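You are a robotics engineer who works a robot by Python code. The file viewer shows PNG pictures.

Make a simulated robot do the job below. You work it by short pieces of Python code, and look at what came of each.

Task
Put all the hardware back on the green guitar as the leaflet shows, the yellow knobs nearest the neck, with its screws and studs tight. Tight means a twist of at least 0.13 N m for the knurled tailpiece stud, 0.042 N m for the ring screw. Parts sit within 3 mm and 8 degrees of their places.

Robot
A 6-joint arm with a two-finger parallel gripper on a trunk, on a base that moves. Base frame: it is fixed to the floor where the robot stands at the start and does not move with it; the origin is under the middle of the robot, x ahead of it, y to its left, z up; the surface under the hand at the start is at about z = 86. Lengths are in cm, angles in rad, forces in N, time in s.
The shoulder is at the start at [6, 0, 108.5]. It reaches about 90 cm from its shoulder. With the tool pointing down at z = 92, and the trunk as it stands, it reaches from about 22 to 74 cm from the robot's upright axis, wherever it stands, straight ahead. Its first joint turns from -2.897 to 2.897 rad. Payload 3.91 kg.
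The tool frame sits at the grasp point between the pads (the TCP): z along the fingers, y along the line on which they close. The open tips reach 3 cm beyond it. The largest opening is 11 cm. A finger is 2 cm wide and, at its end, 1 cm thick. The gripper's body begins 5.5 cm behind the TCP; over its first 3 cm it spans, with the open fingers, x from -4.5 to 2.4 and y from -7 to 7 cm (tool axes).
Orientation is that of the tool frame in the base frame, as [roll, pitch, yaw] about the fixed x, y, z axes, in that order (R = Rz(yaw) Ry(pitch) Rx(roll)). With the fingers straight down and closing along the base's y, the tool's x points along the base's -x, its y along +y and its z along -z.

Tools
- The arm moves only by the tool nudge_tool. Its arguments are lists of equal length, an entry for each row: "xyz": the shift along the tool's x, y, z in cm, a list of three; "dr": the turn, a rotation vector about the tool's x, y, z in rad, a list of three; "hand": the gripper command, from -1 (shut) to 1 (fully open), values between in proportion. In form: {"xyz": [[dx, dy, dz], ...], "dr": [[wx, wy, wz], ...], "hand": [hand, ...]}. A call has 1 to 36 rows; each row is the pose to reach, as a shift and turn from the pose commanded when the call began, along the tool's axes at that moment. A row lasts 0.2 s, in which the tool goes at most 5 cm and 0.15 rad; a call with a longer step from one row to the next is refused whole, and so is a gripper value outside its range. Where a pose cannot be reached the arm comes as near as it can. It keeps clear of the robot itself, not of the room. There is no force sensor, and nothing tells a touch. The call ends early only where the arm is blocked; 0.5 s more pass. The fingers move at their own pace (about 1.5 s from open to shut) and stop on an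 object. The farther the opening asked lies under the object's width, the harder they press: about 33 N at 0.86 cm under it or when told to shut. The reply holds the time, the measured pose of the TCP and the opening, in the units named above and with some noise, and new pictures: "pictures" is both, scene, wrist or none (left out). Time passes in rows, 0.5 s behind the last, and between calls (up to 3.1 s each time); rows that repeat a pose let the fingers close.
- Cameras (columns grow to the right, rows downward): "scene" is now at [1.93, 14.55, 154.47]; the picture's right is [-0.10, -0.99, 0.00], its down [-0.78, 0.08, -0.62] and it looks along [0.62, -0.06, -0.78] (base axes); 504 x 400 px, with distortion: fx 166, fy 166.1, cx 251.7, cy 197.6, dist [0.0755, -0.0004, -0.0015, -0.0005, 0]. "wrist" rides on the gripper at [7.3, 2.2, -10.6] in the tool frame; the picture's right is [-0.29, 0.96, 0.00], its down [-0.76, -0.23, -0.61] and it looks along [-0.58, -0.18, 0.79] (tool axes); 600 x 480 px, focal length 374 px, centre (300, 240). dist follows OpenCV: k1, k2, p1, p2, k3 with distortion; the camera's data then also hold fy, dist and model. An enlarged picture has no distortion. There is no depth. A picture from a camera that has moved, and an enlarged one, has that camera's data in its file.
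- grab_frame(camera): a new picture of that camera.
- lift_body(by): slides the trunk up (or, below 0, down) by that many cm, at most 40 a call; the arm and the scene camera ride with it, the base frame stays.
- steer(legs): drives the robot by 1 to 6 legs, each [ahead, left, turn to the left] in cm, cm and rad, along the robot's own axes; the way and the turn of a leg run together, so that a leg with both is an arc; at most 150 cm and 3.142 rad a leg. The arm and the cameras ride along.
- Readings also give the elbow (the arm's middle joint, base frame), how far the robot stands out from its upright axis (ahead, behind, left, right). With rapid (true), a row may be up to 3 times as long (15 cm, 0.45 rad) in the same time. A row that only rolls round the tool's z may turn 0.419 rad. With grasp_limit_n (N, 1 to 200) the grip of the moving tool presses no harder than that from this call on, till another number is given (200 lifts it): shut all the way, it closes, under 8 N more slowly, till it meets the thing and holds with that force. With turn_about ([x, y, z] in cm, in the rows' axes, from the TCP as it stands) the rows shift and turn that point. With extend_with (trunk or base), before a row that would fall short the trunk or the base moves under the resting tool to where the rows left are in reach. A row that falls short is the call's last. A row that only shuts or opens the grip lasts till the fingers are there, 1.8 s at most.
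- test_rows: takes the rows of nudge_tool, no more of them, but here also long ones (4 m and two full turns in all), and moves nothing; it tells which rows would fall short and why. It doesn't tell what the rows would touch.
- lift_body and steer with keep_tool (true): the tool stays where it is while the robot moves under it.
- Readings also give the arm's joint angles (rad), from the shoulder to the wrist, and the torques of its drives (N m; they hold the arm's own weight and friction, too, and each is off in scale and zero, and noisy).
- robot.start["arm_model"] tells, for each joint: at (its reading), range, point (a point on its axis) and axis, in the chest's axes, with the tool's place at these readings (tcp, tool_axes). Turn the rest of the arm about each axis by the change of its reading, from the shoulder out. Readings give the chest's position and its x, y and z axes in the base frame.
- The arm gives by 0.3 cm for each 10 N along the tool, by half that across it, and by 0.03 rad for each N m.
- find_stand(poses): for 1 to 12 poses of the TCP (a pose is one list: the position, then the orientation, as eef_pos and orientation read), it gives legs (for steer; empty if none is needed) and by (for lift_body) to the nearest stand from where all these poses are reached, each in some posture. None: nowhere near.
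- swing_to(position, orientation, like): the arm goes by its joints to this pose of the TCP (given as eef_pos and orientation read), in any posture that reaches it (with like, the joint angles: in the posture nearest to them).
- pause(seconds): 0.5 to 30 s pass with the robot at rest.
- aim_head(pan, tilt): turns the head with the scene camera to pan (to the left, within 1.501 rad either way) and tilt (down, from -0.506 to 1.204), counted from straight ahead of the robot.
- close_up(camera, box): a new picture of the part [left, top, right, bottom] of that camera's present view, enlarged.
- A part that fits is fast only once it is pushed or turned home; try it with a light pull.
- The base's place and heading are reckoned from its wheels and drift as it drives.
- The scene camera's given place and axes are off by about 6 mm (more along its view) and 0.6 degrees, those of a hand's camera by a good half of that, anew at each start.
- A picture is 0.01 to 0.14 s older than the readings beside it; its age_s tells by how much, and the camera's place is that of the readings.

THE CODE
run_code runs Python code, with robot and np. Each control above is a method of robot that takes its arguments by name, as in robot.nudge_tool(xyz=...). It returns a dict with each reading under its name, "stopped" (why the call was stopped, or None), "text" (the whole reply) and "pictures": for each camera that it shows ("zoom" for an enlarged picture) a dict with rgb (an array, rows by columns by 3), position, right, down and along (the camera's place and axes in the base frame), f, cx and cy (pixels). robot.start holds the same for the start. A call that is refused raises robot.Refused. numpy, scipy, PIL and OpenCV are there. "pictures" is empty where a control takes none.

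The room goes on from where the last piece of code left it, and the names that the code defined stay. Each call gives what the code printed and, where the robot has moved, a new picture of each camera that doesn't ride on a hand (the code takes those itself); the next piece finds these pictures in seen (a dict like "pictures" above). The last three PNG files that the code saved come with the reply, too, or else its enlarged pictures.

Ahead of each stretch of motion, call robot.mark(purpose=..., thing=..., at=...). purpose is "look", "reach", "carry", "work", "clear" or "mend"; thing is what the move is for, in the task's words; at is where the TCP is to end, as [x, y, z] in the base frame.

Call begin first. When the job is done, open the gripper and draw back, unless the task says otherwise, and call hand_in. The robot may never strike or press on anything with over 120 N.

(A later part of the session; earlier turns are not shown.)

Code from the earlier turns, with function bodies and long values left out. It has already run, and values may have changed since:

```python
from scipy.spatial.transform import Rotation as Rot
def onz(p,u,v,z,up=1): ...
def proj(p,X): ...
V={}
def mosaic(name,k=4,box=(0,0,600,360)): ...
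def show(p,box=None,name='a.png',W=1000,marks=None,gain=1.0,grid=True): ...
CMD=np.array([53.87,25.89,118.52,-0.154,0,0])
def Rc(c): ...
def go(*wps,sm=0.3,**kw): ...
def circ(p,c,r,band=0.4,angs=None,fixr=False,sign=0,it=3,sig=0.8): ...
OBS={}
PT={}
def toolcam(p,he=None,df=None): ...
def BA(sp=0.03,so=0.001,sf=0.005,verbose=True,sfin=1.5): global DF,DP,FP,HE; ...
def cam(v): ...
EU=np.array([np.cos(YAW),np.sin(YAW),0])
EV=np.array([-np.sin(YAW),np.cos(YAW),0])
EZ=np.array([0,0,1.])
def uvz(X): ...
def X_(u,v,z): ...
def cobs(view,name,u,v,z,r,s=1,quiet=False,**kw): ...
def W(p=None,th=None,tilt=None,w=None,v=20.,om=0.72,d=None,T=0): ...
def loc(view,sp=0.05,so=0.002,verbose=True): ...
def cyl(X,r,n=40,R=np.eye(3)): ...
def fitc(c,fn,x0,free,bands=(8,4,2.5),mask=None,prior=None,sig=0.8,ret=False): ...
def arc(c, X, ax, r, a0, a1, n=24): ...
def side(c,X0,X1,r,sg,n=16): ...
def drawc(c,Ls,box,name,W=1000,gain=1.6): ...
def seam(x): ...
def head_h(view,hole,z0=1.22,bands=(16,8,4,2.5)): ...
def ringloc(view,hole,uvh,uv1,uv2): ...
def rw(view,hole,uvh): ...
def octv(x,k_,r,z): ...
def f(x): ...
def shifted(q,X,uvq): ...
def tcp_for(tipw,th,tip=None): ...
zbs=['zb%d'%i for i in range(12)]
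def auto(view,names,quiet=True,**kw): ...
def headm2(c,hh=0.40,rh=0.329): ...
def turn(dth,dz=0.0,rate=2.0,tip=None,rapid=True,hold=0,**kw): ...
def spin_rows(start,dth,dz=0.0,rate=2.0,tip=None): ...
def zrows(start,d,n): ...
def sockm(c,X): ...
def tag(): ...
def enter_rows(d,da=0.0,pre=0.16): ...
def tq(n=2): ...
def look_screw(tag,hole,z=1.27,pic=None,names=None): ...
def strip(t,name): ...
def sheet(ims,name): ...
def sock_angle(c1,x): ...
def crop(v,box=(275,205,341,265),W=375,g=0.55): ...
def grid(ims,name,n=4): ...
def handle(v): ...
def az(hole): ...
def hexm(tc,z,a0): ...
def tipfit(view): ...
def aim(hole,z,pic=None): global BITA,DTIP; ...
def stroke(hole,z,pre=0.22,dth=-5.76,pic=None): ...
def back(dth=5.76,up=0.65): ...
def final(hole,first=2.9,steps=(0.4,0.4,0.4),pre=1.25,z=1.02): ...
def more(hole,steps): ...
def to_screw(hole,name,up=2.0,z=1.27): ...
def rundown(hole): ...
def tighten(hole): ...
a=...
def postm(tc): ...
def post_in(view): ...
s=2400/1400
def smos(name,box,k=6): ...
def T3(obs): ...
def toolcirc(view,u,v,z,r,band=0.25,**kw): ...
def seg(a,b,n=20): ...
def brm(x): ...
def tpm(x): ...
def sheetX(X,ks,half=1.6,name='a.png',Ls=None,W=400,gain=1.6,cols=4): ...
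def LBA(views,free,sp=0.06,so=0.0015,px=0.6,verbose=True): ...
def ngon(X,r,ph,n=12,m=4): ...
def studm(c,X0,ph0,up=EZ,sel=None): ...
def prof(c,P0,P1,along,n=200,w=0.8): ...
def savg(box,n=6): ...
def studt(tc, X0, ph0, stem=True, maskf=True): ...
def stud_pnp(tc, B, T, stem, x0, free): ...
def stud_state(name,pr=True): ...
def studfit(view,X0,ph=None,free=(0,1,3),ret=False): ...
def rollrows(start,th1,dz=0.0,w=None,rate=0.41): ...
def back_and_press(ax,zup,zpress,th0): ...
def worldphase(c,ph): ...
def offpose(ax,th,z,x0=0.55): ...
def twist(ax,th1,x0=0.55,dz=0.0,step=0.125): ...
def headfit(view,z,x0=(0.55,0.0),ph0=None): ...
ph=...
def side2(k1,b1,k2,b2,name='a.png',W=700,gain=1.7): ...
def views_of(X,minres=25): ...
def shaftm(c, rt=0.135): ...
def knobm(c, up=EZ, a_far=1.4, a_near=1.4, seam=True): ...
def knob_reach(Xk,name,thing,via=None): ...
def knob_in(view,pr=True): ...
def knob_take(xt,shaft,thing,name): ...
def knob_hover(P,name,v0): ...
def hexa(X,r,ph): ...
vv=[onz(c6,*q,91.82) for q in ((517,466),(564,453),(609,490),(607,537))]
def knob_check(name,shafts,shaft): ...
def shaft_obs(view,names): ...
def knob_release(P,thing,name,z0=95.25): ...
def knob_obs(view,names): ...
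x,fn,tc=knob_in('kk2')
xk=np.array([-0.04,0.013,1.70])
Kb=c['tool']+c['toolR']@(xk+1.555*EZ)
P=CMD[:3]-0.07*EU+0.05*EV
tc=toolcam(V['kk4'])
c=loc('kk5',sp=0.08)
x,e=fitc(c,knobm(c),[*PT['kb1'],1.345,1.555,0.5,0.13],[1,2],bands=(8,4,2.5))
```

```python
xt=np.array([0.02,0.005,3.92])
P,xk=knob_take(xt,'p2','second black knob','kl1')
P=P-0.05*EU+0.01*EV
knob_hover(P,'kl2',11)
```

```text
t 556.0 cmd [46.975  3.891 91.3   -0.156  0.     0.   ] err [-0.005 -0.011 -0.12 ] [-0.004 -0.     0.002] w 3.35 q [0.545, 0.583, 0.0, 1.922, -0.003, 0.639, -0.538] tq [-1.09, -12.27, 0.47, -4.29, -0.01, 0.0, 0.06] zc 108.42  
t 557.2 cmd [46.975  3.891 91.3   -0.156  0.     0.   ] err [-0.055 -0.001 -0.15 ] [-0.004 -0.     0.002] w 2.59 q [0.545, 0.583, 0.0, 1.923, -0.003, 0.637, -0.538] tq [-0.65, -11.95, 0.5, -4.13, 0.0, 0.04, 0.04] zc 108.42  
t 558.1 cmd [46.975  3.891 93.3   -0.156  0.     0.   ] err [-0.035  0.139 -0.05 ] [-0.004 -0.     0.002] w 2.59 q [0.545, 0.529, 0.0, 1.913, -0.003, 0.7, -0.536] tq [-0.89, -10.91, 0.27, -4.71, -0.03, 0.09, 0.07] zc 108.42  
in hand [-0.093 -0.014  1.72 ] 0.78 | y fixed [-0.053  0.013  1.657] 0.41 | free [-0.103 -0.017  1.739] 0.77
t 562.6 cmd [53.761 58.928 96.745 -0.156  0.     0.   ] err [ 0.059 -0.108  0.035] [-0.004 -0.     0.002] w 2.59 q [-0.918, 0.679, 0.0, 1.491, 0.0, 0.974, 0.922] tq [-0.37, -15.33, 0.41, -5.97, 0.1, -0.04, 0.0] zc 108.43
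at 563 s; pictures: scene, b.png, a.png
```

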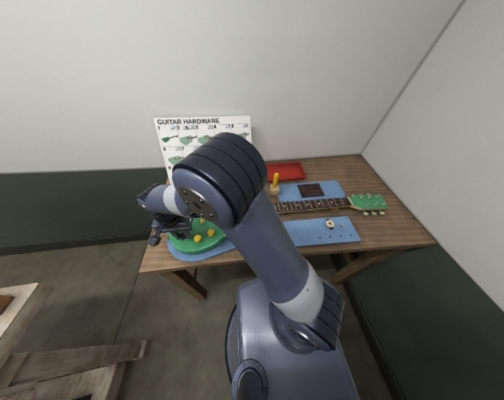

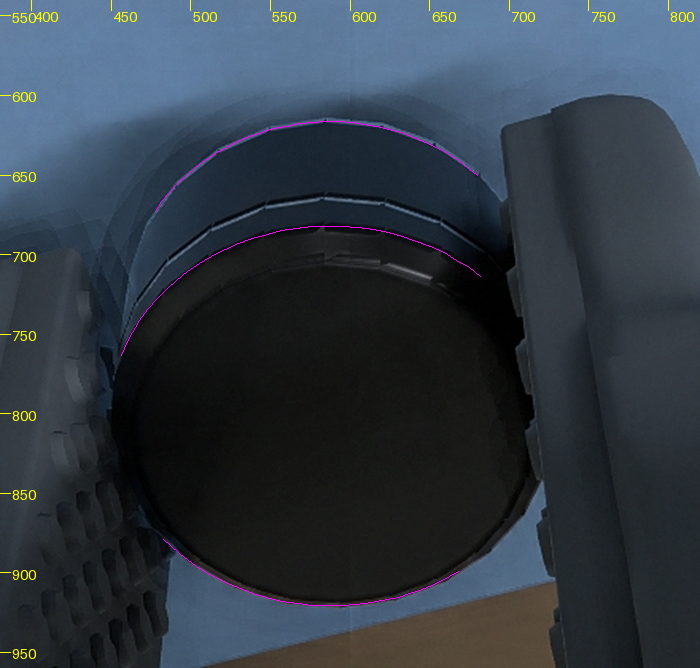

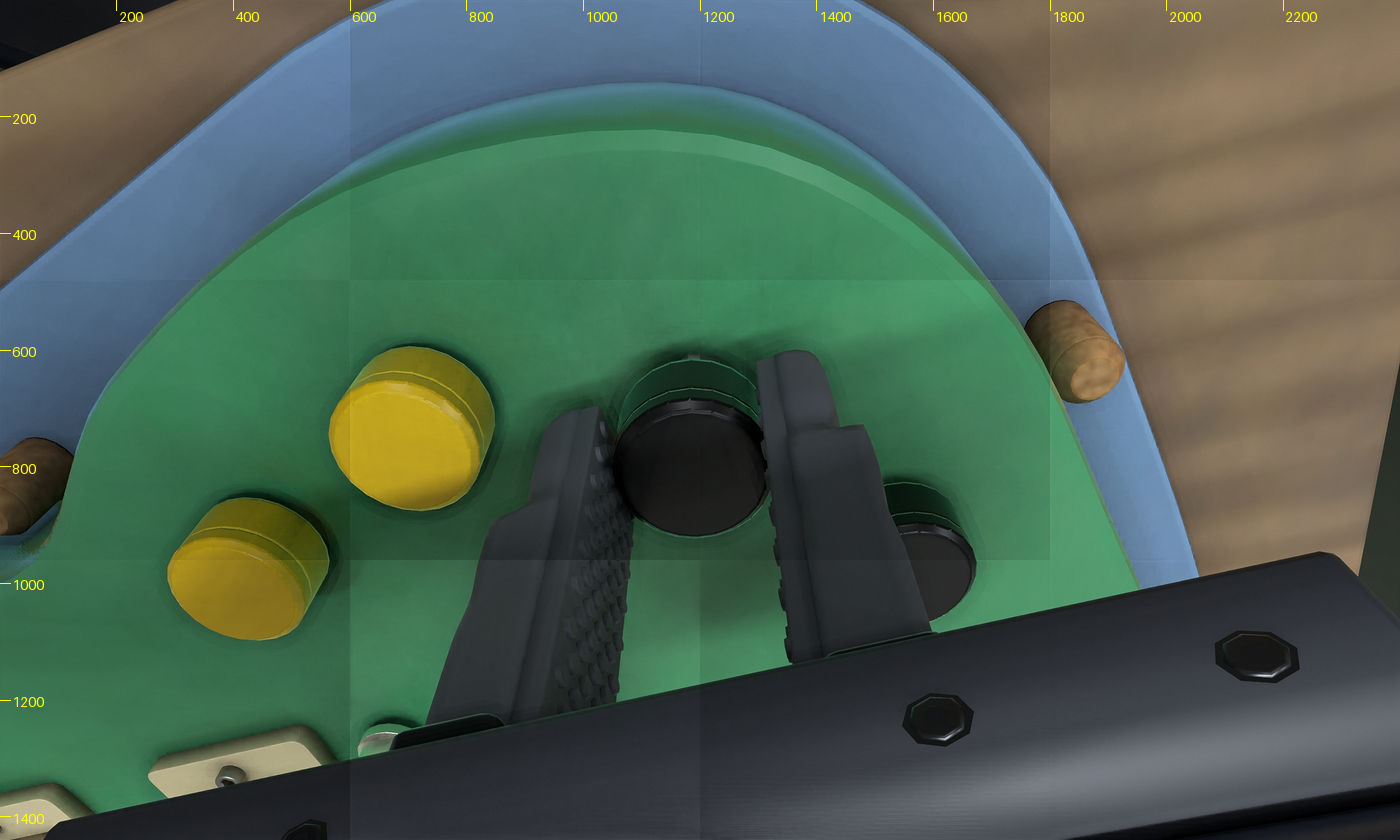

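```python
c4=cam('ky4'); shaft_obs('ky4',['p2']); loc('ky4',sp=0.08,verbose=False); knob_obs('ky4',['kb3']); c4=loc('ky4',sp=0.08)
x,e=fitc(c4,knobm(c4),[*PT['kb4'],1.345,1.555,0.5,0.13],[0,1],bands=(8,4,2.5)); print('kb4',uvz(x[:3]),e); PT['kb4']=x[:3].copy()
knob_obs('kl2',['kb3','kb4']); loc('kl2',sp=0.08); knob_obs('kl2',['kb3','kb4']); c=loc('kl2',sp=0.08)
ck=cam('kk2'); vv=np.array([onz(ck,q[0]*s,q[1]*s,91.82) for q in ((426,164),(466,169),(478,208))]); a=np.arctan2(*(vv-PT['p2'])[:,1::-1].T); print(a,np.linalg.norm((vv-PT['p2'])[:,:2],axis=1))
ph=np.mean(a%(np.pi/3))
x,fn,tc=knob_in('kl2')
xk=np.array([-0.07,0.013,1.69])
Kb=c['tool']+c['toolR']@(xk+1.555*EZ); print('knob bottom',uvz(Kb),'shaft',uvz(PT['p2']),'tool',uvz(c['tool']),uvz(CMD[:3]))
drawc(c,[hexa(np.r_[PT['p2'][:2],91.56],0.585,ph)]+[c['tool']+L@c['toolR'].T for L in fn([*xk,0,0])],(1020,560,1380,940),'b.png',W=900,gain=2)
```

```text
p2 [-0.028 -0.009] 0.29
  kb3 [-0.021 -0.036] 0.53
loc ky4 1 dp [ 0.022 -0.001  0.01 ] [ 0.062 -0.072 -0.137] res [0. 0.]
kb4 [44.832 56.31  93.52 ] 0.5385310792373953
  kb3 [-0.015 -0.028] 0.95
  kb4 [ 0.02  -0.012] 0.79
Traceback (most recent call last):
  File "code220", line 4, in <module>
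    knob_obs('kl2',['kb3','kb4']); loc('kl2',sp=0.08); knob_obs('kl2',['kb3','kb4']); c=loc('kl2',sp=0.08)
                                   ~~~^^^^^^^^^^^^^^^
  File "code34", line 13, in loc
    r=least_squares(f,np.zeros(6),loss='soft_l1',f_scale=2); DP[view]=r.x
  File "code34", line 12, in <lambda>
    f=lambda x:np.r_[((projN(truecam(p,dp=x),X)-U)*1497.5/p['f']/0.7).ravel(),x[:3]/sp,x[3:]/so]
                       ~~~~~^^^^^^^^^^^^^^^^^^^
  File "code15", line 2, in projN
    v=np.asarray(X,float)-np.array(p['position']); z=v@np.array(p['along'])
      ~~~~~~~~~~~~~~~~~~~^~~~~~~~~~~~~~~~~~~~~~~~
ValueError: operands could not be broadcast together with shapes (0,) (3,)
at 563 s; pictures: none, as the robot has not moved
```

```python
def locm(view,models,bands=(14,7,4,2.5),sp=0.15,mask=None):
    DP.pop(view,None); c=cam(view)
    base=[L for m in models for L in m(c)]
    def fn(x): 
        R=Rot.from_rotvec([0,0,x[3]]).as_matrix()
        return [(L-c['tool']-x[:3])@R+c['tool'] for L in base]
    x,e=fitc(c,fn,[0,0,0,0],[0,1,2,3],bands=bands,prior=lambda y:np.r_[y[:3]/sp*0.5,y[3]/0.002*0.5],mask=mask)
    DP[view]=np.r_[x[:3],0,0,x[3]]; print('locm',view,x,round(e,2)); return cam(view)
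KM=lambda n:(lambda c:knobm(c)([*PT[n],1.345,1.555,0.5,0.13]))
SM=lambda n:(lambda c:shaftm(c)([*PT[n],0.295,1.238,0.14]))
c4=locm('ky4',[KM('kb3'),SM('p2')])
x,e=fitc(c4,knobm(c4),[*PT['p4'][:2],93.52,1.345,1.555,0.5,0.13],[0,1],bands=(8,4,2.5)); print('kb4',uvz(x[:3]),e); PT['kb4']=x[:3].copy()
c=locm('kl2',[KM('kb3'),KM('kb4')])
ck=cam('kk2'); vv=np.array([onz(ck,q[0]*s,q[1]*s,91.82) for q in ((426,164),(466,169),(478,208))]); a=np.arctan2(*(vv-PT['p2'])[:,1::-1].T); print(a,np.linalg.norm((vv-PT['p2'])[:,:2],axis=1))
ph=np.mean(a%(np.pi/3))
x,fn,tc=knob_in('kl2')
xk=np.array([-0.07,0.013,1.69])
Kb=c['tool']+c['toolR']@(xk+1.555*EZ); print('knob bottom',uvz(Kb),'shaft',uvz(PT['p2']),'tool',uvz(c['tool']),uvz(CMD[:3]))
drawc(c,[hexa(np.r_[PT['p2'][:2],91.56],0.585,ph)]+[c['tool']+L@c['toolR'].T for L in fn([*xk,0,0])],(1020,560,1380,940),'b.png',W=900,gain=2)
drawc(c,KM('kb3')(c)+KM('kb4')(c),(260,560,880,1120),'a.png',W=1000,gain=1.3)
```

```text
locm ky4 [ 0.087  0.042 -0.097  0.001] 0.28
kb4 [44.853 56.374 93.52 ] 0.21409933427823907
locm kl2 [ 0.077 -0.08  -0.147 -0.   ] 0.4
[2.954 1.906 0.912] [0.588 0.695 0.608]
in hand [-0.085  0.004  1.72 ] 0.55 | y fixed [-0.099  0.013  1.748] 0.64 | free [-0.123 -0.013  1.794] 0.48
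knob bottom [43.998 66.379 93.346] shaft [43.933 66.456 93.055] tool [43.931 66.374 96.591] [43.953 66.566 96.745]
at 563 s; pictures: b.png, a.png
```

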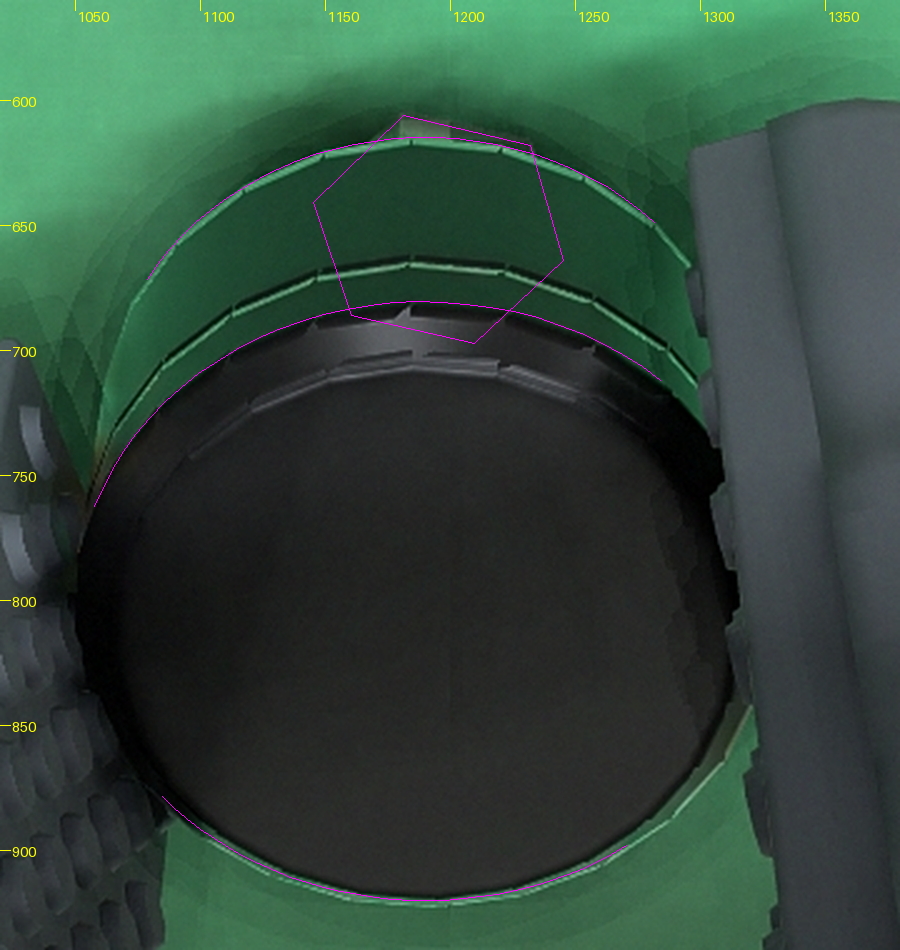

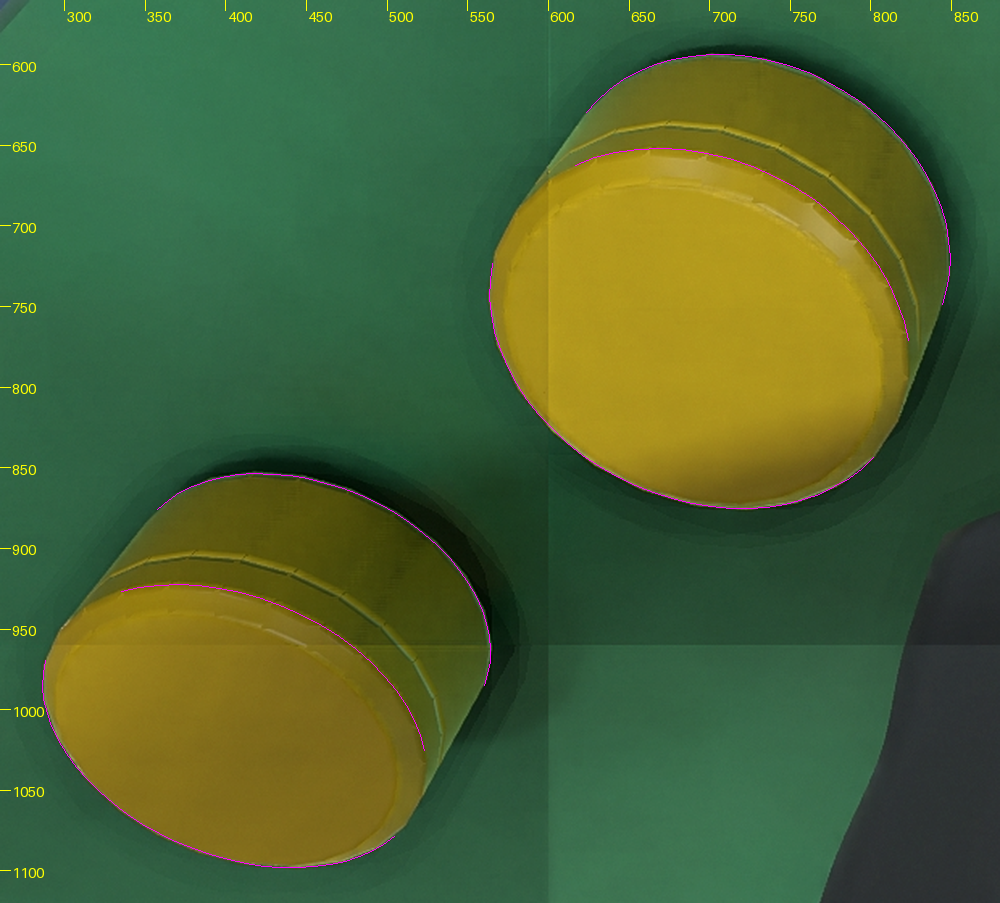

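```python
P=CMD[:3]-0.065*EU+0.065*EV
robot.mark(purpose='work',thing='second black knob',at=list(P-1.8*EZ))
go(W(p=P-0.12*EZ,v=2),W(p=P-1.8*EZ,v=2))
mosaic('kl3',4,(0,0,600,360)); c=locm('kl3',[KM('kb3'),KM('kb4')])
print('knob bottom',uvz(c['tool']+c['toolR']@(xk+1.555*EZ)))
tc=toolcam(V['kl3']); drawc(tc,fn([*xk,0,0]),(980,540,1420,960),'b.png',W=700,gain=2)
```

```text
t 564.2 cmd [53.707 59.003 94.945 -0.156  0.     0.   ] err [ 0.143 -0.033  0.305] [-0.004 -0.001  0.   ] w 2.59 q [-0.922, 0.707, 0.0, 1.497, -0.002, 0.937, 0.927] tq [-2.33, -12.65, 0.3, -3.88, 0.47, -0.23, 0.09] zc 108.45  
locm kl3 [-0.023  0.076 -0.077  0.   ] 0.46
knob bottom [43.96  66.464 91.841]
at 564 s; pictures: scene, b.png
```

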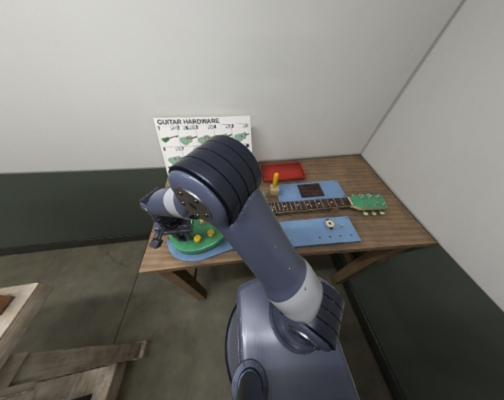

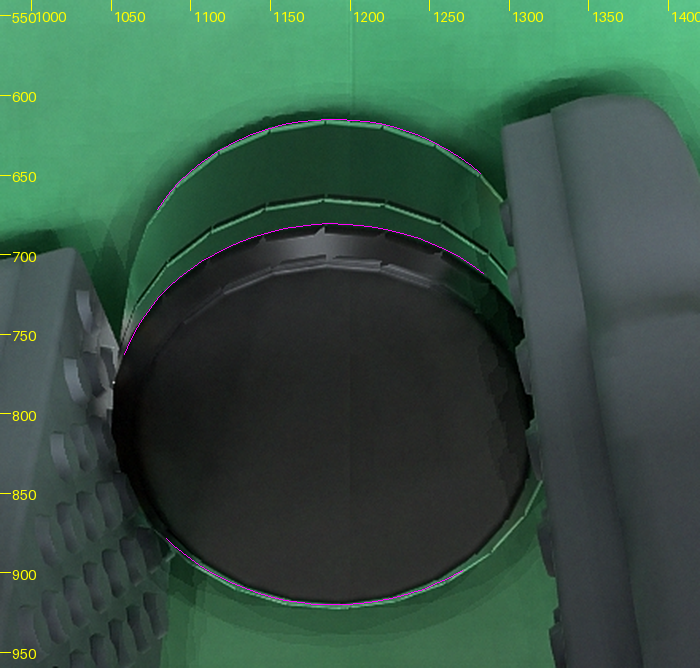

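```python
c=locm('kl0',[lambda c:knobm(c,a_far=0.6)([*X_(45.75,11.07,89.51),1.345,1.555,0.5,0.13])])
for n,(u,v) in {'mh2':(600,89),'mh3':(357,174),'mh4':(137,250)}.items(): cobs('kl0',n,u,v,87.9,0.423,s=s,band=0.2)
PT['mh3']=X_(40.59,2.06,87.88)
c=loc('kl0',sp=0.08)
for k,(u,v) in {'kl0':(398,497),'pg2':(677,617),'sg2':(1004,604)}.items():
    cc=cam(k); X,r,e=circ(cc,onz(cc,u*s,v*s,88.9),0.63,band=0.15); print(k,uvz(X),r,e); OBS[(k,'wa')]=proj(cc,X)
X,res=T3([(k[0],OBS[k]) for k in OBS if k[1]=='wa']); print(uvz(X),res); PT['wa']=X
print(views_of(PT['wa']))
sheetX(PT['wa'],['kl0','pg2','sg2'],half=2.3,W=520,gain=1.2,Ls=[cyl(PT['wa'],0.63),cyl(PT['wa'],1.6)],name='a.png')
Xt=T3([('kl0',np.array((154,514))*s),('pg2',np.array((460,631))*s),('pg3',np.array((473,595))*s)]); print(uvz(Xt[0]),Xt[1]); PT['tip']=Xt[0]
print(views_of(PT['tip']))
sheetX(PT['tip']-0.8*EZ,['kl0','pg2','pg3','po1'],half=1.3,W=400,gain=1.6,Ls=[cyl(PT['tip'],0.3)],name='b.png')
sheetX(PT['sw']-1.1*EZ,['st8','sh0'],half=1.5,W=750,gain=1.4,Ls=[cyl(PT['sw'],0.1),cyl(np.r_[PT['sw'][:2],91.54],0.6),cyl(np.r_[PT['sw'][:2],92.0],0.2)],name='c.png')
```

```text
locm kl0 [-0.083  0.052  0.224  0.   ] 0.34
kl0 mh2 [40.508 11.046 87.9  ] 0.431 0.0012
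kl0 mh3 [40.512  6.467 87.9  ] 0.432 0.0011
kl0 mh4 [40.517  1.89  87.9  ] 0.433 0.0013
loc kl0 2 dp [-0.667 -4.451 -0.089] [-0.037  0.19  -1.048] res [-0.3  0.4  0.1 -0.5]
kl0 [46.282  0.068 88.9  ] 0.6524317361006354 0.00182280536530232
pg2 [46.302  4.554 88.9  ] 0.6549380220832608 0.0024830590670967866
sg2 [46.255  4.632 88.9  ] 0.6508149102382428 0.0025134599697315217
[43.929  3.737 92.223] [array([ 137.9, -108.2]), array([-147.5,   62.1]), array([42.5, 39.6])]
[('po1', 84, 47), ('pg2', 94, 44), ('pg3', 88, 41), ('sg0', 93, 43), ('sg1', 89, 41), ('kl0', 113, 32)]
[40.867  3.17  95.977] [array([ 105.2, -238.1]), array([-44.3, 119.9]), array([-24.1,  60.8])]
[('pg2', 134, 49), ('pg3', 121, 44), ('sg1', 124, 41), ('kl0', 173, 37)]
at 564 s; pictures: a.png, b.png, c.png
```

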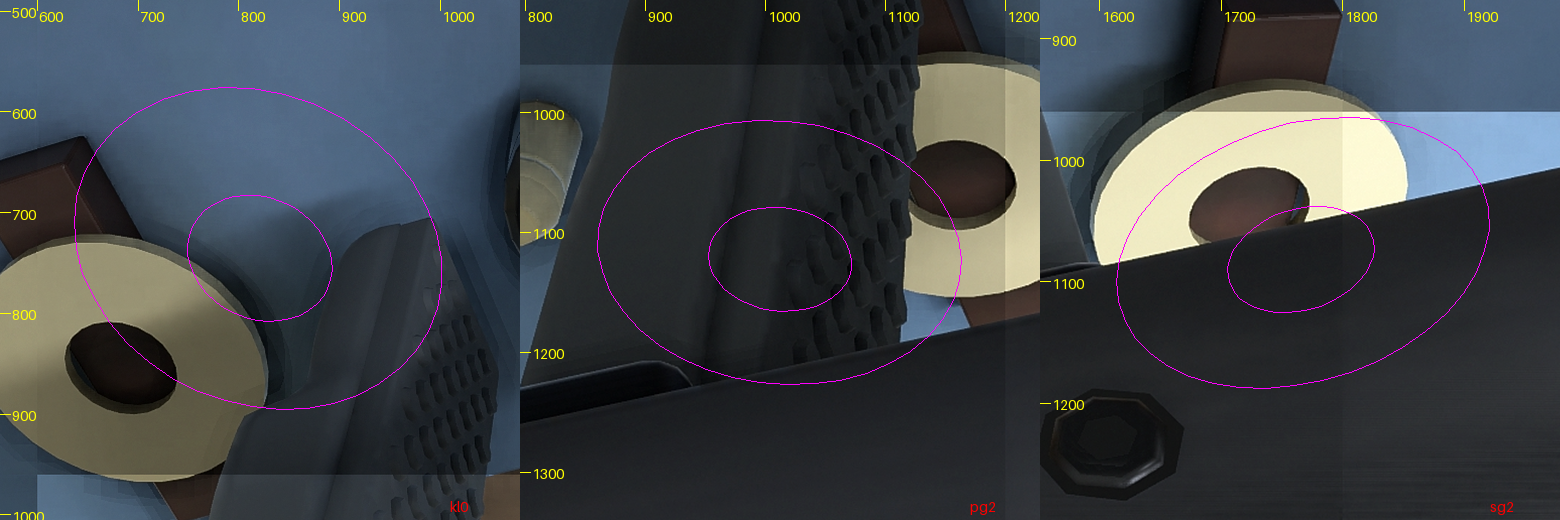

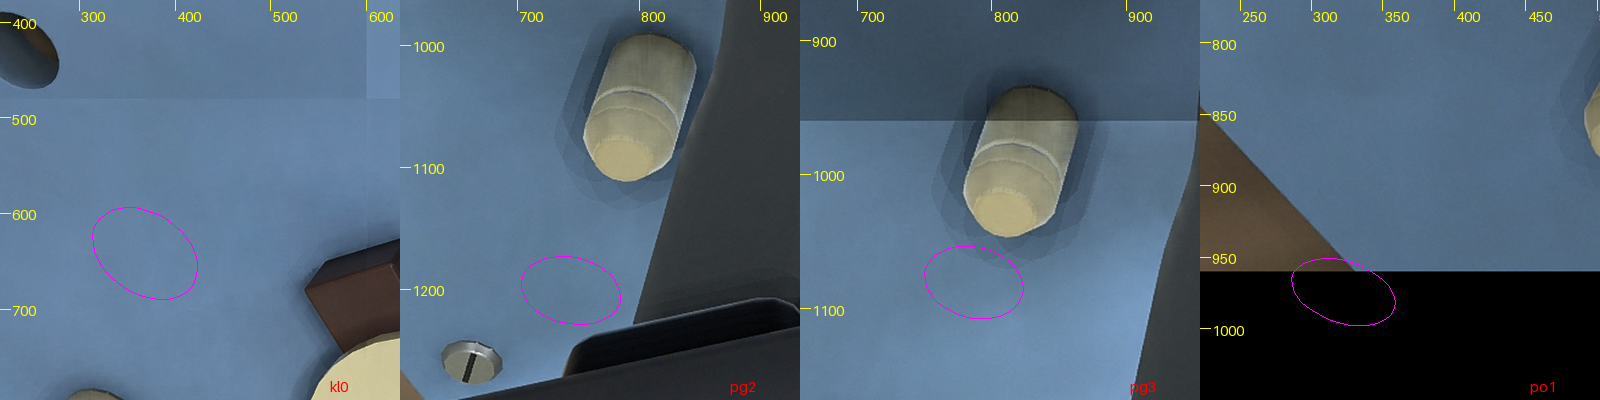

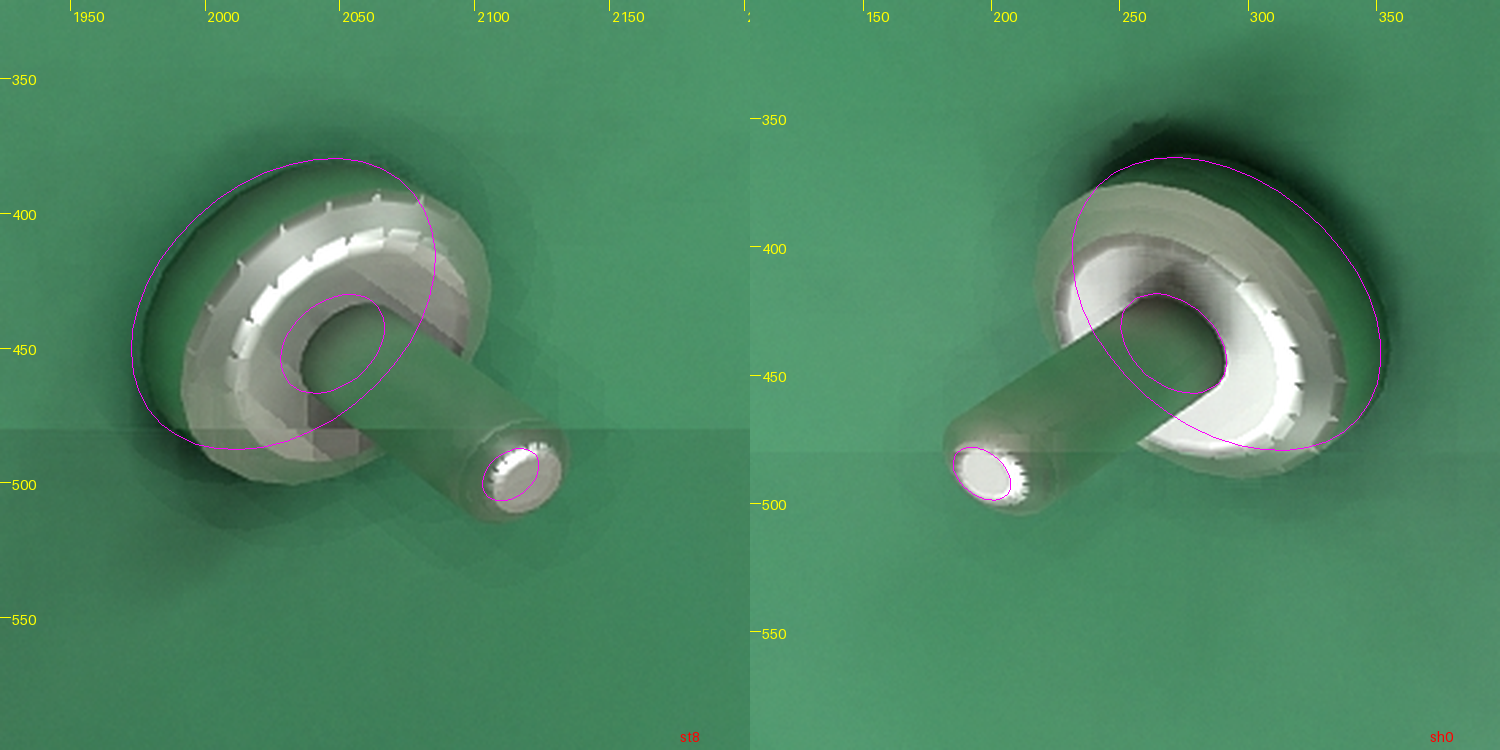

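```python
a,b_,c_=OBS.pop(('kl0','mh2')),OBS.pop(('kl0','mh3')),OBS.pop(('kl0','mh4'))
OBS[('kl0','mh1')],OBS[('kl0','mh2')],OBS[('kl0','mh3')]=a,b_,c_; DP.pop('kl0')
cobs('sg2','mh1',1371,347,87.9,0.423,s=s,band=0.2)
def tipm(c,up=EZ,seam=True):
    # x: top(3), r, H, seam depth, shoulder depth, top r
    def fn(x):
        X=np.array(x[:3]); B=X-x[4]*up; S_=X-x[6]*up
        L=[side(c,B+0.05*up,S_-0.05*up,x[3],1,14),side(c,B+0.05*up,S_-0.05*up,x[3],-1,14),arc(c,B,up,x[3],-1.3,1.3,20),arc(c,S_,up,x[3],np.pi-1.4,np.pi+1.4,20)]
        if seam: L.append(arc(c,X-x[5]*up,up,x[3],-1.1,1.1,14))
        return L
    return fn
LBA(['kl0','sg2','sg0','pg2','pg3','po1'],['mh1','mh2','mh3','wa','g1','g2'])
PT['tip']=T3([('kl0',np.array((154,514))*s),('pg2',np.array((786,1094))),('pg3',np.array((809,1028)))])[0]; print(uvz(PT['tip']))
for k in ('kl0','pg2','pg3','po1'):
    c=cam(k); x,e=fitc(c,tipm(c),[*PT['tip'],0.47,1.55,0.6,0.25,0.27],[0,1,3,4,5],bands=(8,4,2.5)); print(k,uvz(x[:3]),x[3:],round(e,2)); OBS[(k,'tip')]=proj(c,x[:3]); XTIP=x
LBA(['kl0'],['tip'])
sheetX(PT['tip']-0.8*EZ,['kl0','pg2','pg3'],half=1.3,W=500,gain=1.6,Ls=lambda c:tipm(c)([*PT['tip'],*XTIP[3:]])+[cyl(PT['tip'],0.27)],name='b.png')
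def washm(c,up=EZ,ao=1.3):
    # x: top centre(3), ro, ri, t
    def fn(x):
        X=np.array(x[:3]); return [arc(c,X,up,x[4],-3.1,3.1,40),arc(c,X,up,x[3],-ao,ao,24),arc(c,X-x[5]*up,up,x[3],-ao*0.7,ao*0.7,20),arc(c,X,up,x[3],np.pi-0.6,np.pi+0.6,14),arc(c,X-x[5]*up,up,x[4],np.pi-0.9,np.pi+0.9,14)]
    return fn
c=cam('kl0'); x,e=fitc(c,washm(c),[*PT['wa'],1.7,0.655,0.2],[0,1,3,4,5],bands=(5,3,2)); print(uvz(x[:3]),x[3:],e); XW=x
sheetX(PT['wa'],['kl0','pg2'],half=2.3,W=700,gain=1.2,Ls=lambda c:washm(c)(XW),name='a.png')
def swm(c):
    def fn(x):
        X=np.array(x[:3]); B=X-x[4]*EZ; S_=X-0.14*EZ
        return [side(c,B+0.05*EZ,S_-0.1*EZ,x[3],1,14),side(c,B+0.05*EZ,S_-0.1*EZ,x[3],-1,14),arc(c,B,EZ,x[3],-1.2,1.2,12),arc(c,S_,EZ,x[3],np.pi-1.3,np.pi+1.3,12),arc(c,X-x[6]*EZ,EZ,x[5],-2.2,2.2,40)]
    return fn
for k in ('st8','sh0','st0'):
    c=cam(k)
    if k=='st0': continue
    x,e=fitc(c,swm(c),[*PT['sw'],0.2,1.47,0.6,1.62],[0,1,3,4,5,6],bands=(7,4,2.5)); print(k,uvz(x[:3]),x[3:],round(e,2)); OBS[(k,'sw')]=proj(c,x[:3]); XSW=x
X,res=T3([(k[0],OBS[k]) for k in OBS if k[1]=='sw']); print(uvz(X),res); PT['sw']=X
sheetX(PT['sw']-1.1*EZ,['st8','sh0','pc1'],half=1.5,W=500,gain=1.4,Ls=lambda c:swm(c)([*PT['sw'],*XSW[3:]]),name='c.png')
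```

```text
sg2 mh1 [40.569 11.123 87.9  ] 0.423 0.0013
mh1 [40.516 11.048 88.037] sd [0.017 0.007 0.038]
mh2 [40.518  6.582 88.033] sd [0.015 0.007 0.034]
mh3 [40.513  2.121 88.026] sd [0.015 0.009 0.033]
wa [46.171  4.602 89.033] sd [0.023 0.011 0.032]
g1 [40.539  2.103 89.451] sd [0.012 0.015 0.027]
g2 [40.521 -2.344 89.498] sd [0.012 0.019 0.027]
rms 0.54 [(('sg1', 'mh3'), array([-0.4,  3.6]))] {'kl0': array([-0.037, -0.019, -0.047]), 'sg2': array([0.002, 0.011, 0.035]), 'sg0': array([0.002, 0.1  , 0.011]), 'pg2': array([-0.06 , -0.047,  0.058]), 'pg3': array([-0.004,  0.105, -0.028]), 'po1': array([ 0.04 ,  0.026, -0.037])}
[44.826  0.053 89.602]
kl0 [44.837  0.062 89.602] [0.474 1.531 0.537 0.25  0.27 ] 0.18
pg2 [44.838  0.053 89.602] [0.477 1.479 0.526 0.25  0.27 ] 0.25
pg3 [44.847  0.045 89.602] [0.477 1.495 0.52  0.25  0.27 ] 0.32
po1 [44.863  0.06  89.602] [0.477 1.546 0.553 0.25  0.27 ] 0.22
tip [44.854  0.044 89.588] sd [0.013 0.019 0.023]
rms 0.43 [] {'kl0': array([-0.037, -0.015, -0.044])}
[46.175  4.603 89.033] [1.686 0.643 0.2  ] 0.17901663953180613
st8 [64.264 68.844 93.481] [0.202 1.473 0.601 1.627] 0.16
sh0 [64.172 68.806 93.481] [0.196 1.485 0.598 1.638] 0.15
[64.194 68.798 93.543] [array([-3.9, -0.2]), array([-4.3, -0.1])]
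at 564 s; pictures: b.png, a.png, c.png
```

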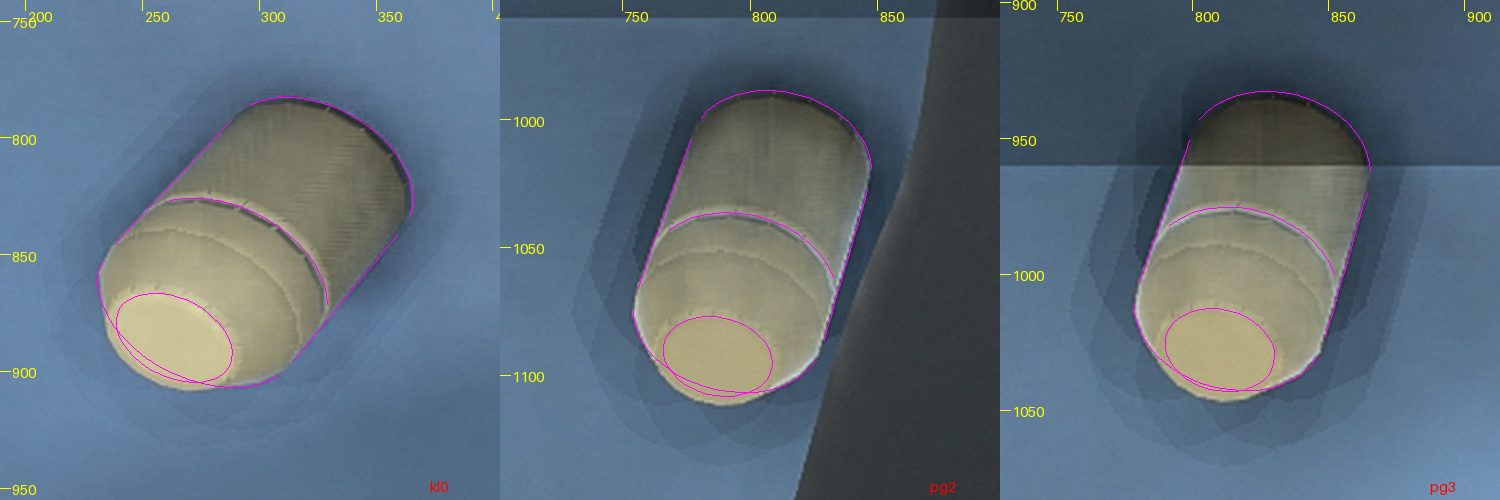

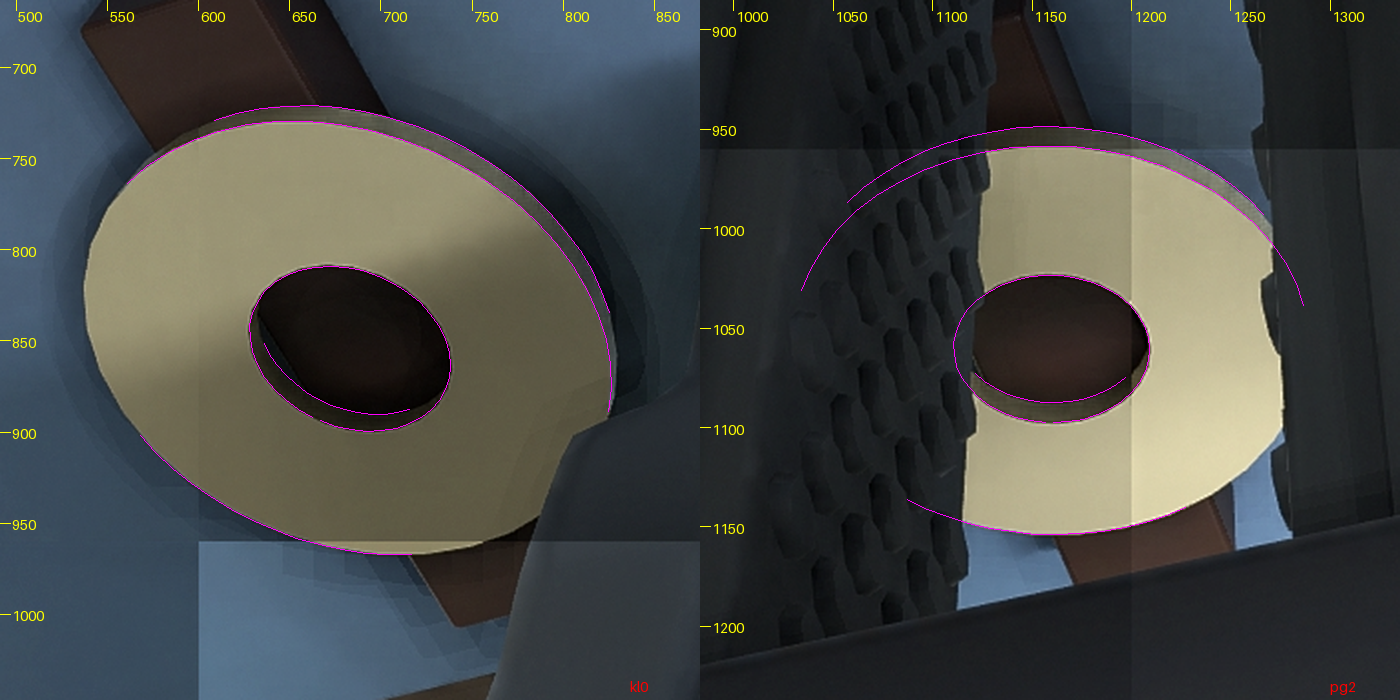

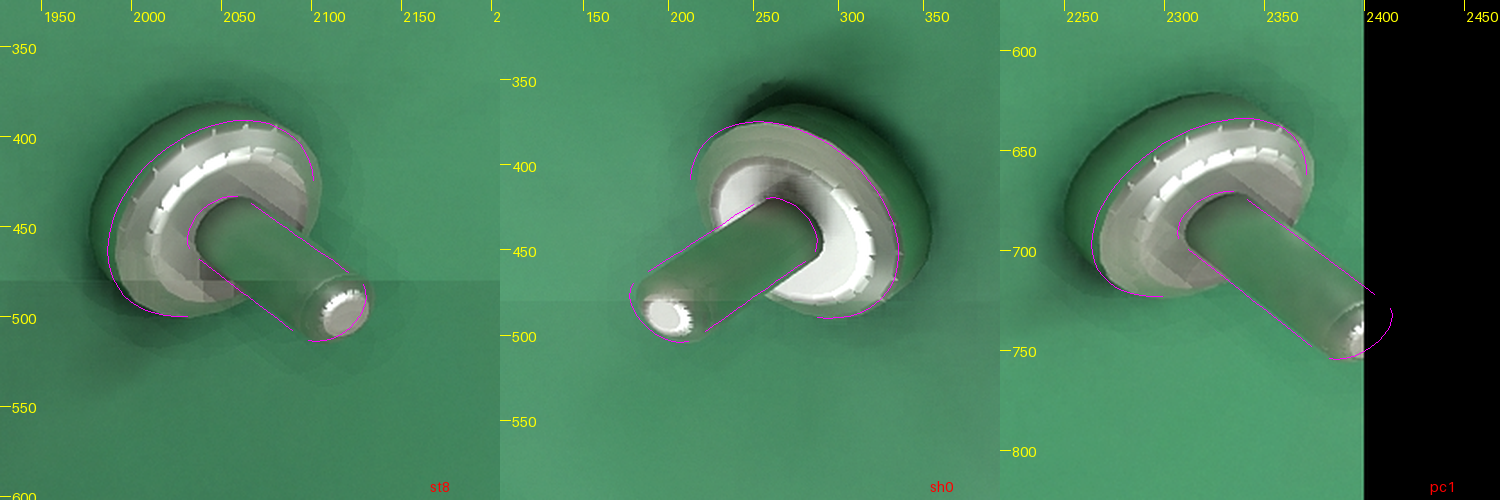

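```python
knob_release(P,'second black knob','kl4',z0=95.2)
GW=np.r_[PT['wa'][:2],89.03+2.73+0.05]+0.05*EU+0.08*EV
robot.mark(purpose='reach',thing='switch washer',at=list(GW))
go(W(p=X_(45,30,97.8),w=4.1,v=22),W(p=GW+4.5*EZ,v=22),W(p=GW+1.3*EZ,v=10))
mosaic('wa0',4,(0,0,600,360)); c=cam('wa0')
show(V['wa0'],None,'a.png',1400,gain=1.3)
x,e=fitc(c,washm(c),XW,[0,1],bands=(14,7,3)); x,e=fitc(c,washm(c),x,[0,1,2],bands=(4,2)); print(uvz(x[:3]),x[3:],e,'in tool',c['toolR'].T@(x[:3]-c['tool']))
u=proj(c,x[:3]); drawc(c,washm(c)(x),(u[0]-220,u[1]-200,u[0]+220,u[1]+200),'b.png',W=800,gain=1.1)
```

```text
t 565.1 cmd [53.707 59.003 95.2   -0.156  0.     0.   ] err [ 0.013  0.017 -0.12 ] [-0.004 -0.002  0.   ] w 3.41 q [-0.922, 0.707, 0.0, 1.499, -0.002, 0.937, 0.927] tq [-0.46, -15.73, 0.27, -6.01, 0.05, 0.02, 0.01] zc 108.43  
t 566.1 cmd [53.707 59.003 98.    -0.156  0.     0.   ] err [-0.087 -0.083 -0.01 ] [-0.004 -0.002  0.   ] w 3.41 q [-0.922, 0.658, 0.0, 1.48, -0.002, 1.005, 0.927] tq [-1.17, -14.47, 0.19, -6.61, 0.06, 0.1, 0.07] zc 108.43  
t 570.7 cmd [46.387 -2.556 93.11  -0.156  0.     0.   ] err [-0.147  0.066 -0.11 ] [-0.004 -0.001  0.002] w 4.08 q [0.682, 0.607, 0.0, 1.782, -0.005, 0.75, -0.675] tq [-0.95, -13.42, 0.22, -4.62, 0.0, -0.06, 0.08] zc 108.47  
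[46.246  4.601 89.093] [1.686 0.643 0.2  ] 0.20777384077548217 in tool [-0.153  0.048  3.866]
at 571 s; pictures: scene, c.png, a.png, b.png
```

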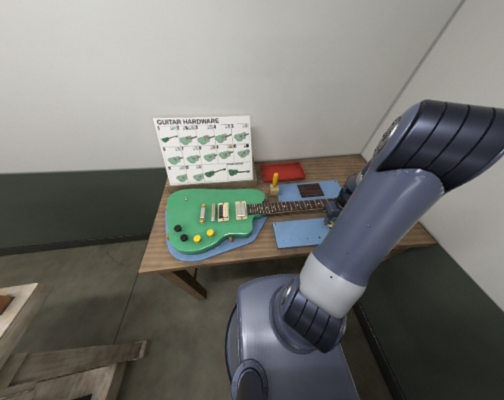

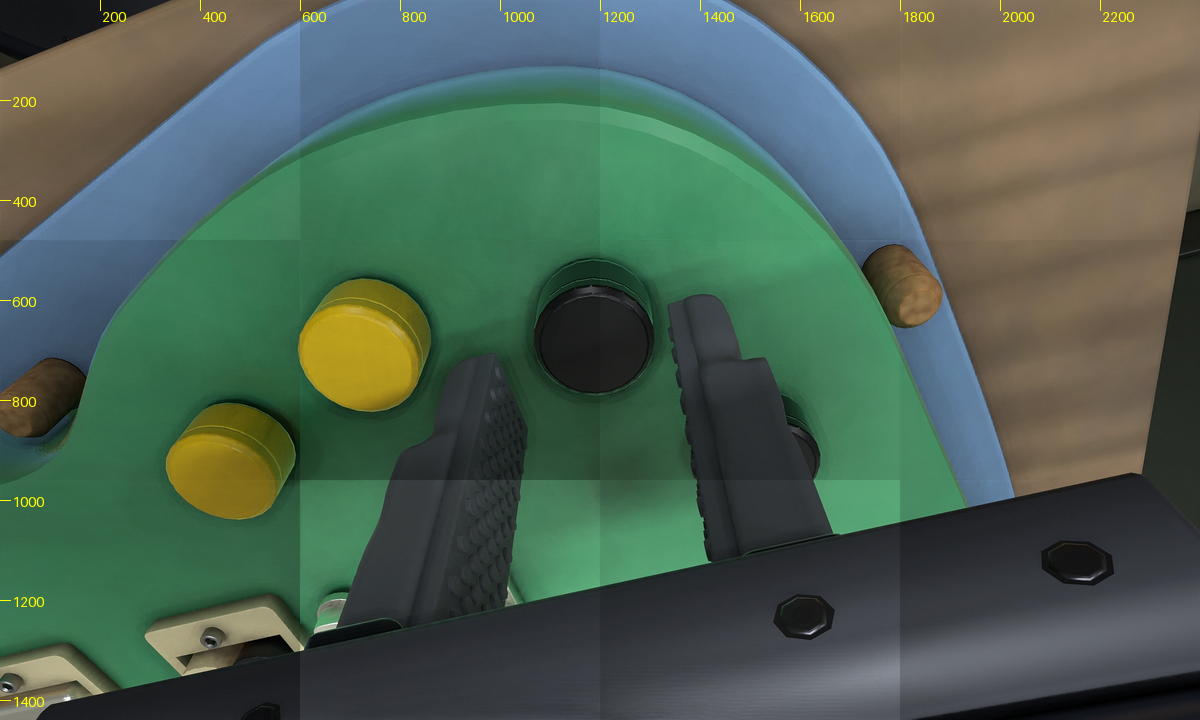

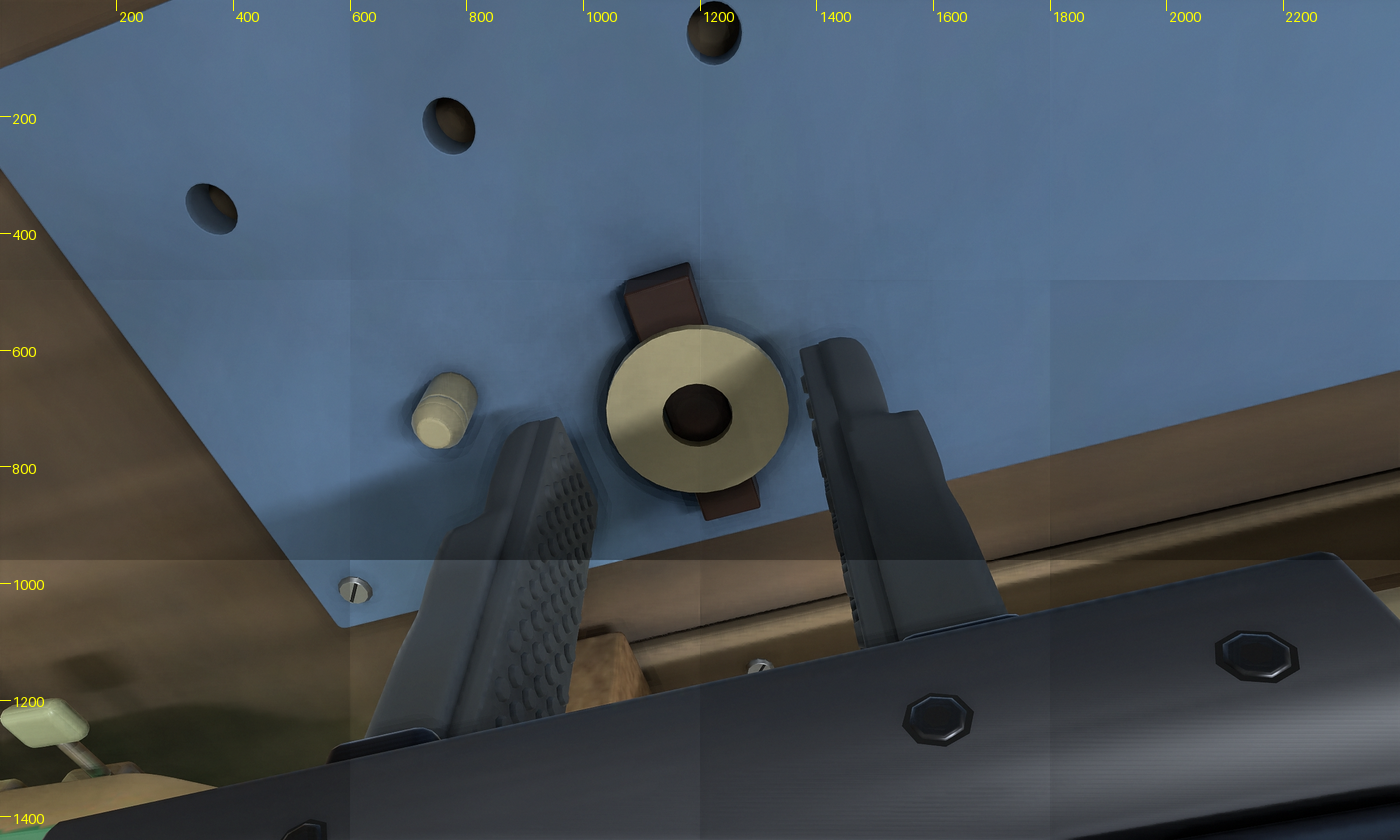

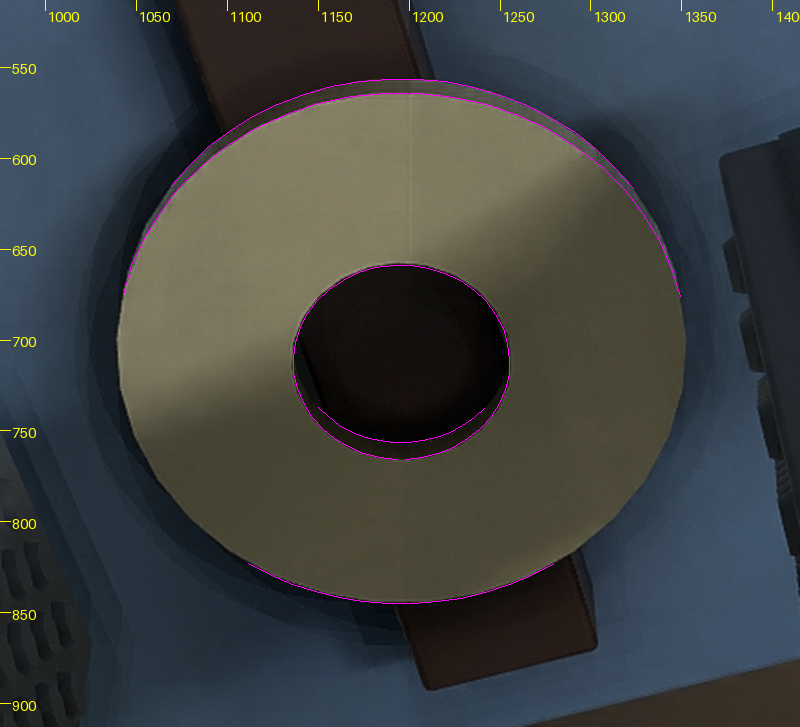

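```python
cobs('wa0','mh3',449,125,88.03,0.423,s=s,band=0.2); cobs('wa0','mh2',714,33,88.03,0.423,s=s,band=0.2,angs=np.linspace(-2.2,1.9,40)) if False else None
c=cam('wa0'); x_,e=fitc(c,tipm(c),[*PT['tip'],*XTIP[3:]],[0,1],bands=(12,6,3)); OBS[('wa0','tip')]=proj(c,x_[:3]); OBS[('wa0','wa')]=proj(c,x[:3])
c=loc('wa0',sp=0.08); xt=c['toolR'].T@(PT['wa']-c['tool']); print(xt)
xt=(xt+np.array([-0.153,0.048,3.866]))/2
GW=CMD[:3]+Rc(CMD)@np.array([xt[0],xt[1]-0.013,xt[2]-2.70])
go(W(p=GW,v=4))
mosaic('wa1',4,(150,120,450,240))
def wash_in(view,x0=(0,0.013,2.7)):
    tc=toolcam(V[view]); up=-EZ
    def fn(x):
        X=np.array(x[:3]); ax=np.array([x[3],x[4],1.]); ax/=np.linalg.norm(ax)
        return [arc(tc,X,ax,0.648,-3.1,3.1,40),arc(tc,X,ax,1.69,-1.2,0.7,24),arc(tc,X+0.2*ax,ax,1.69,-0.9,0.6,20),arc(tc,X,ax,1.69,np.pi-0.7,np.pi+0.9,20)]
    x,e=fitc(tc,fn,[*x0,0,0],[0,1],bands=(12,6,3)); x,e=fitc(tc,fn,x,[0,1,2],bands=(4,2)); x2,e2=fitc(tc,fn,x,[0,1,2,3,4],bands=(3,2)); print('washer in hand',x,round(e,2),x2,round(e2,2)); return x,fn,tc
x,fn,tc=wash_in('wa1')
```

```text
wa0 mh3 [40.605  2.095 88.03 ] 0.422 0.0011
loc wa0 3 dp [-0.082  0.022 -0.035] [ 0.002  0.111 -0.687] res [ 0.3 -0.3  0.1  0.4 -0.5 -0.1]
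[-0.162  0.04   3.89 ]
t 571.9 cmd [46.547 -2.55  91.932 -0.156  0.     0.   ] err [-0.087 -0.15  -0.012] [-0.004 -0.002  0.   ] w 4.08 q [0.679, 0.635, 0.0, 1.784, -0.005, 0.721, -0.67] tq [-0.29, -12.79, 0.28, -4.25, 0.02, -0.04, -0.01] zc 108.47  
washer in hand [ 0.002 -0.024  2.787  0.     0.   ] 0.2 [-0.    -0.025  2.789 -0.002  0.007] 0.21
at 572 s; pictures: scene, 1811_zoom.png, 1812_zoom.png
```

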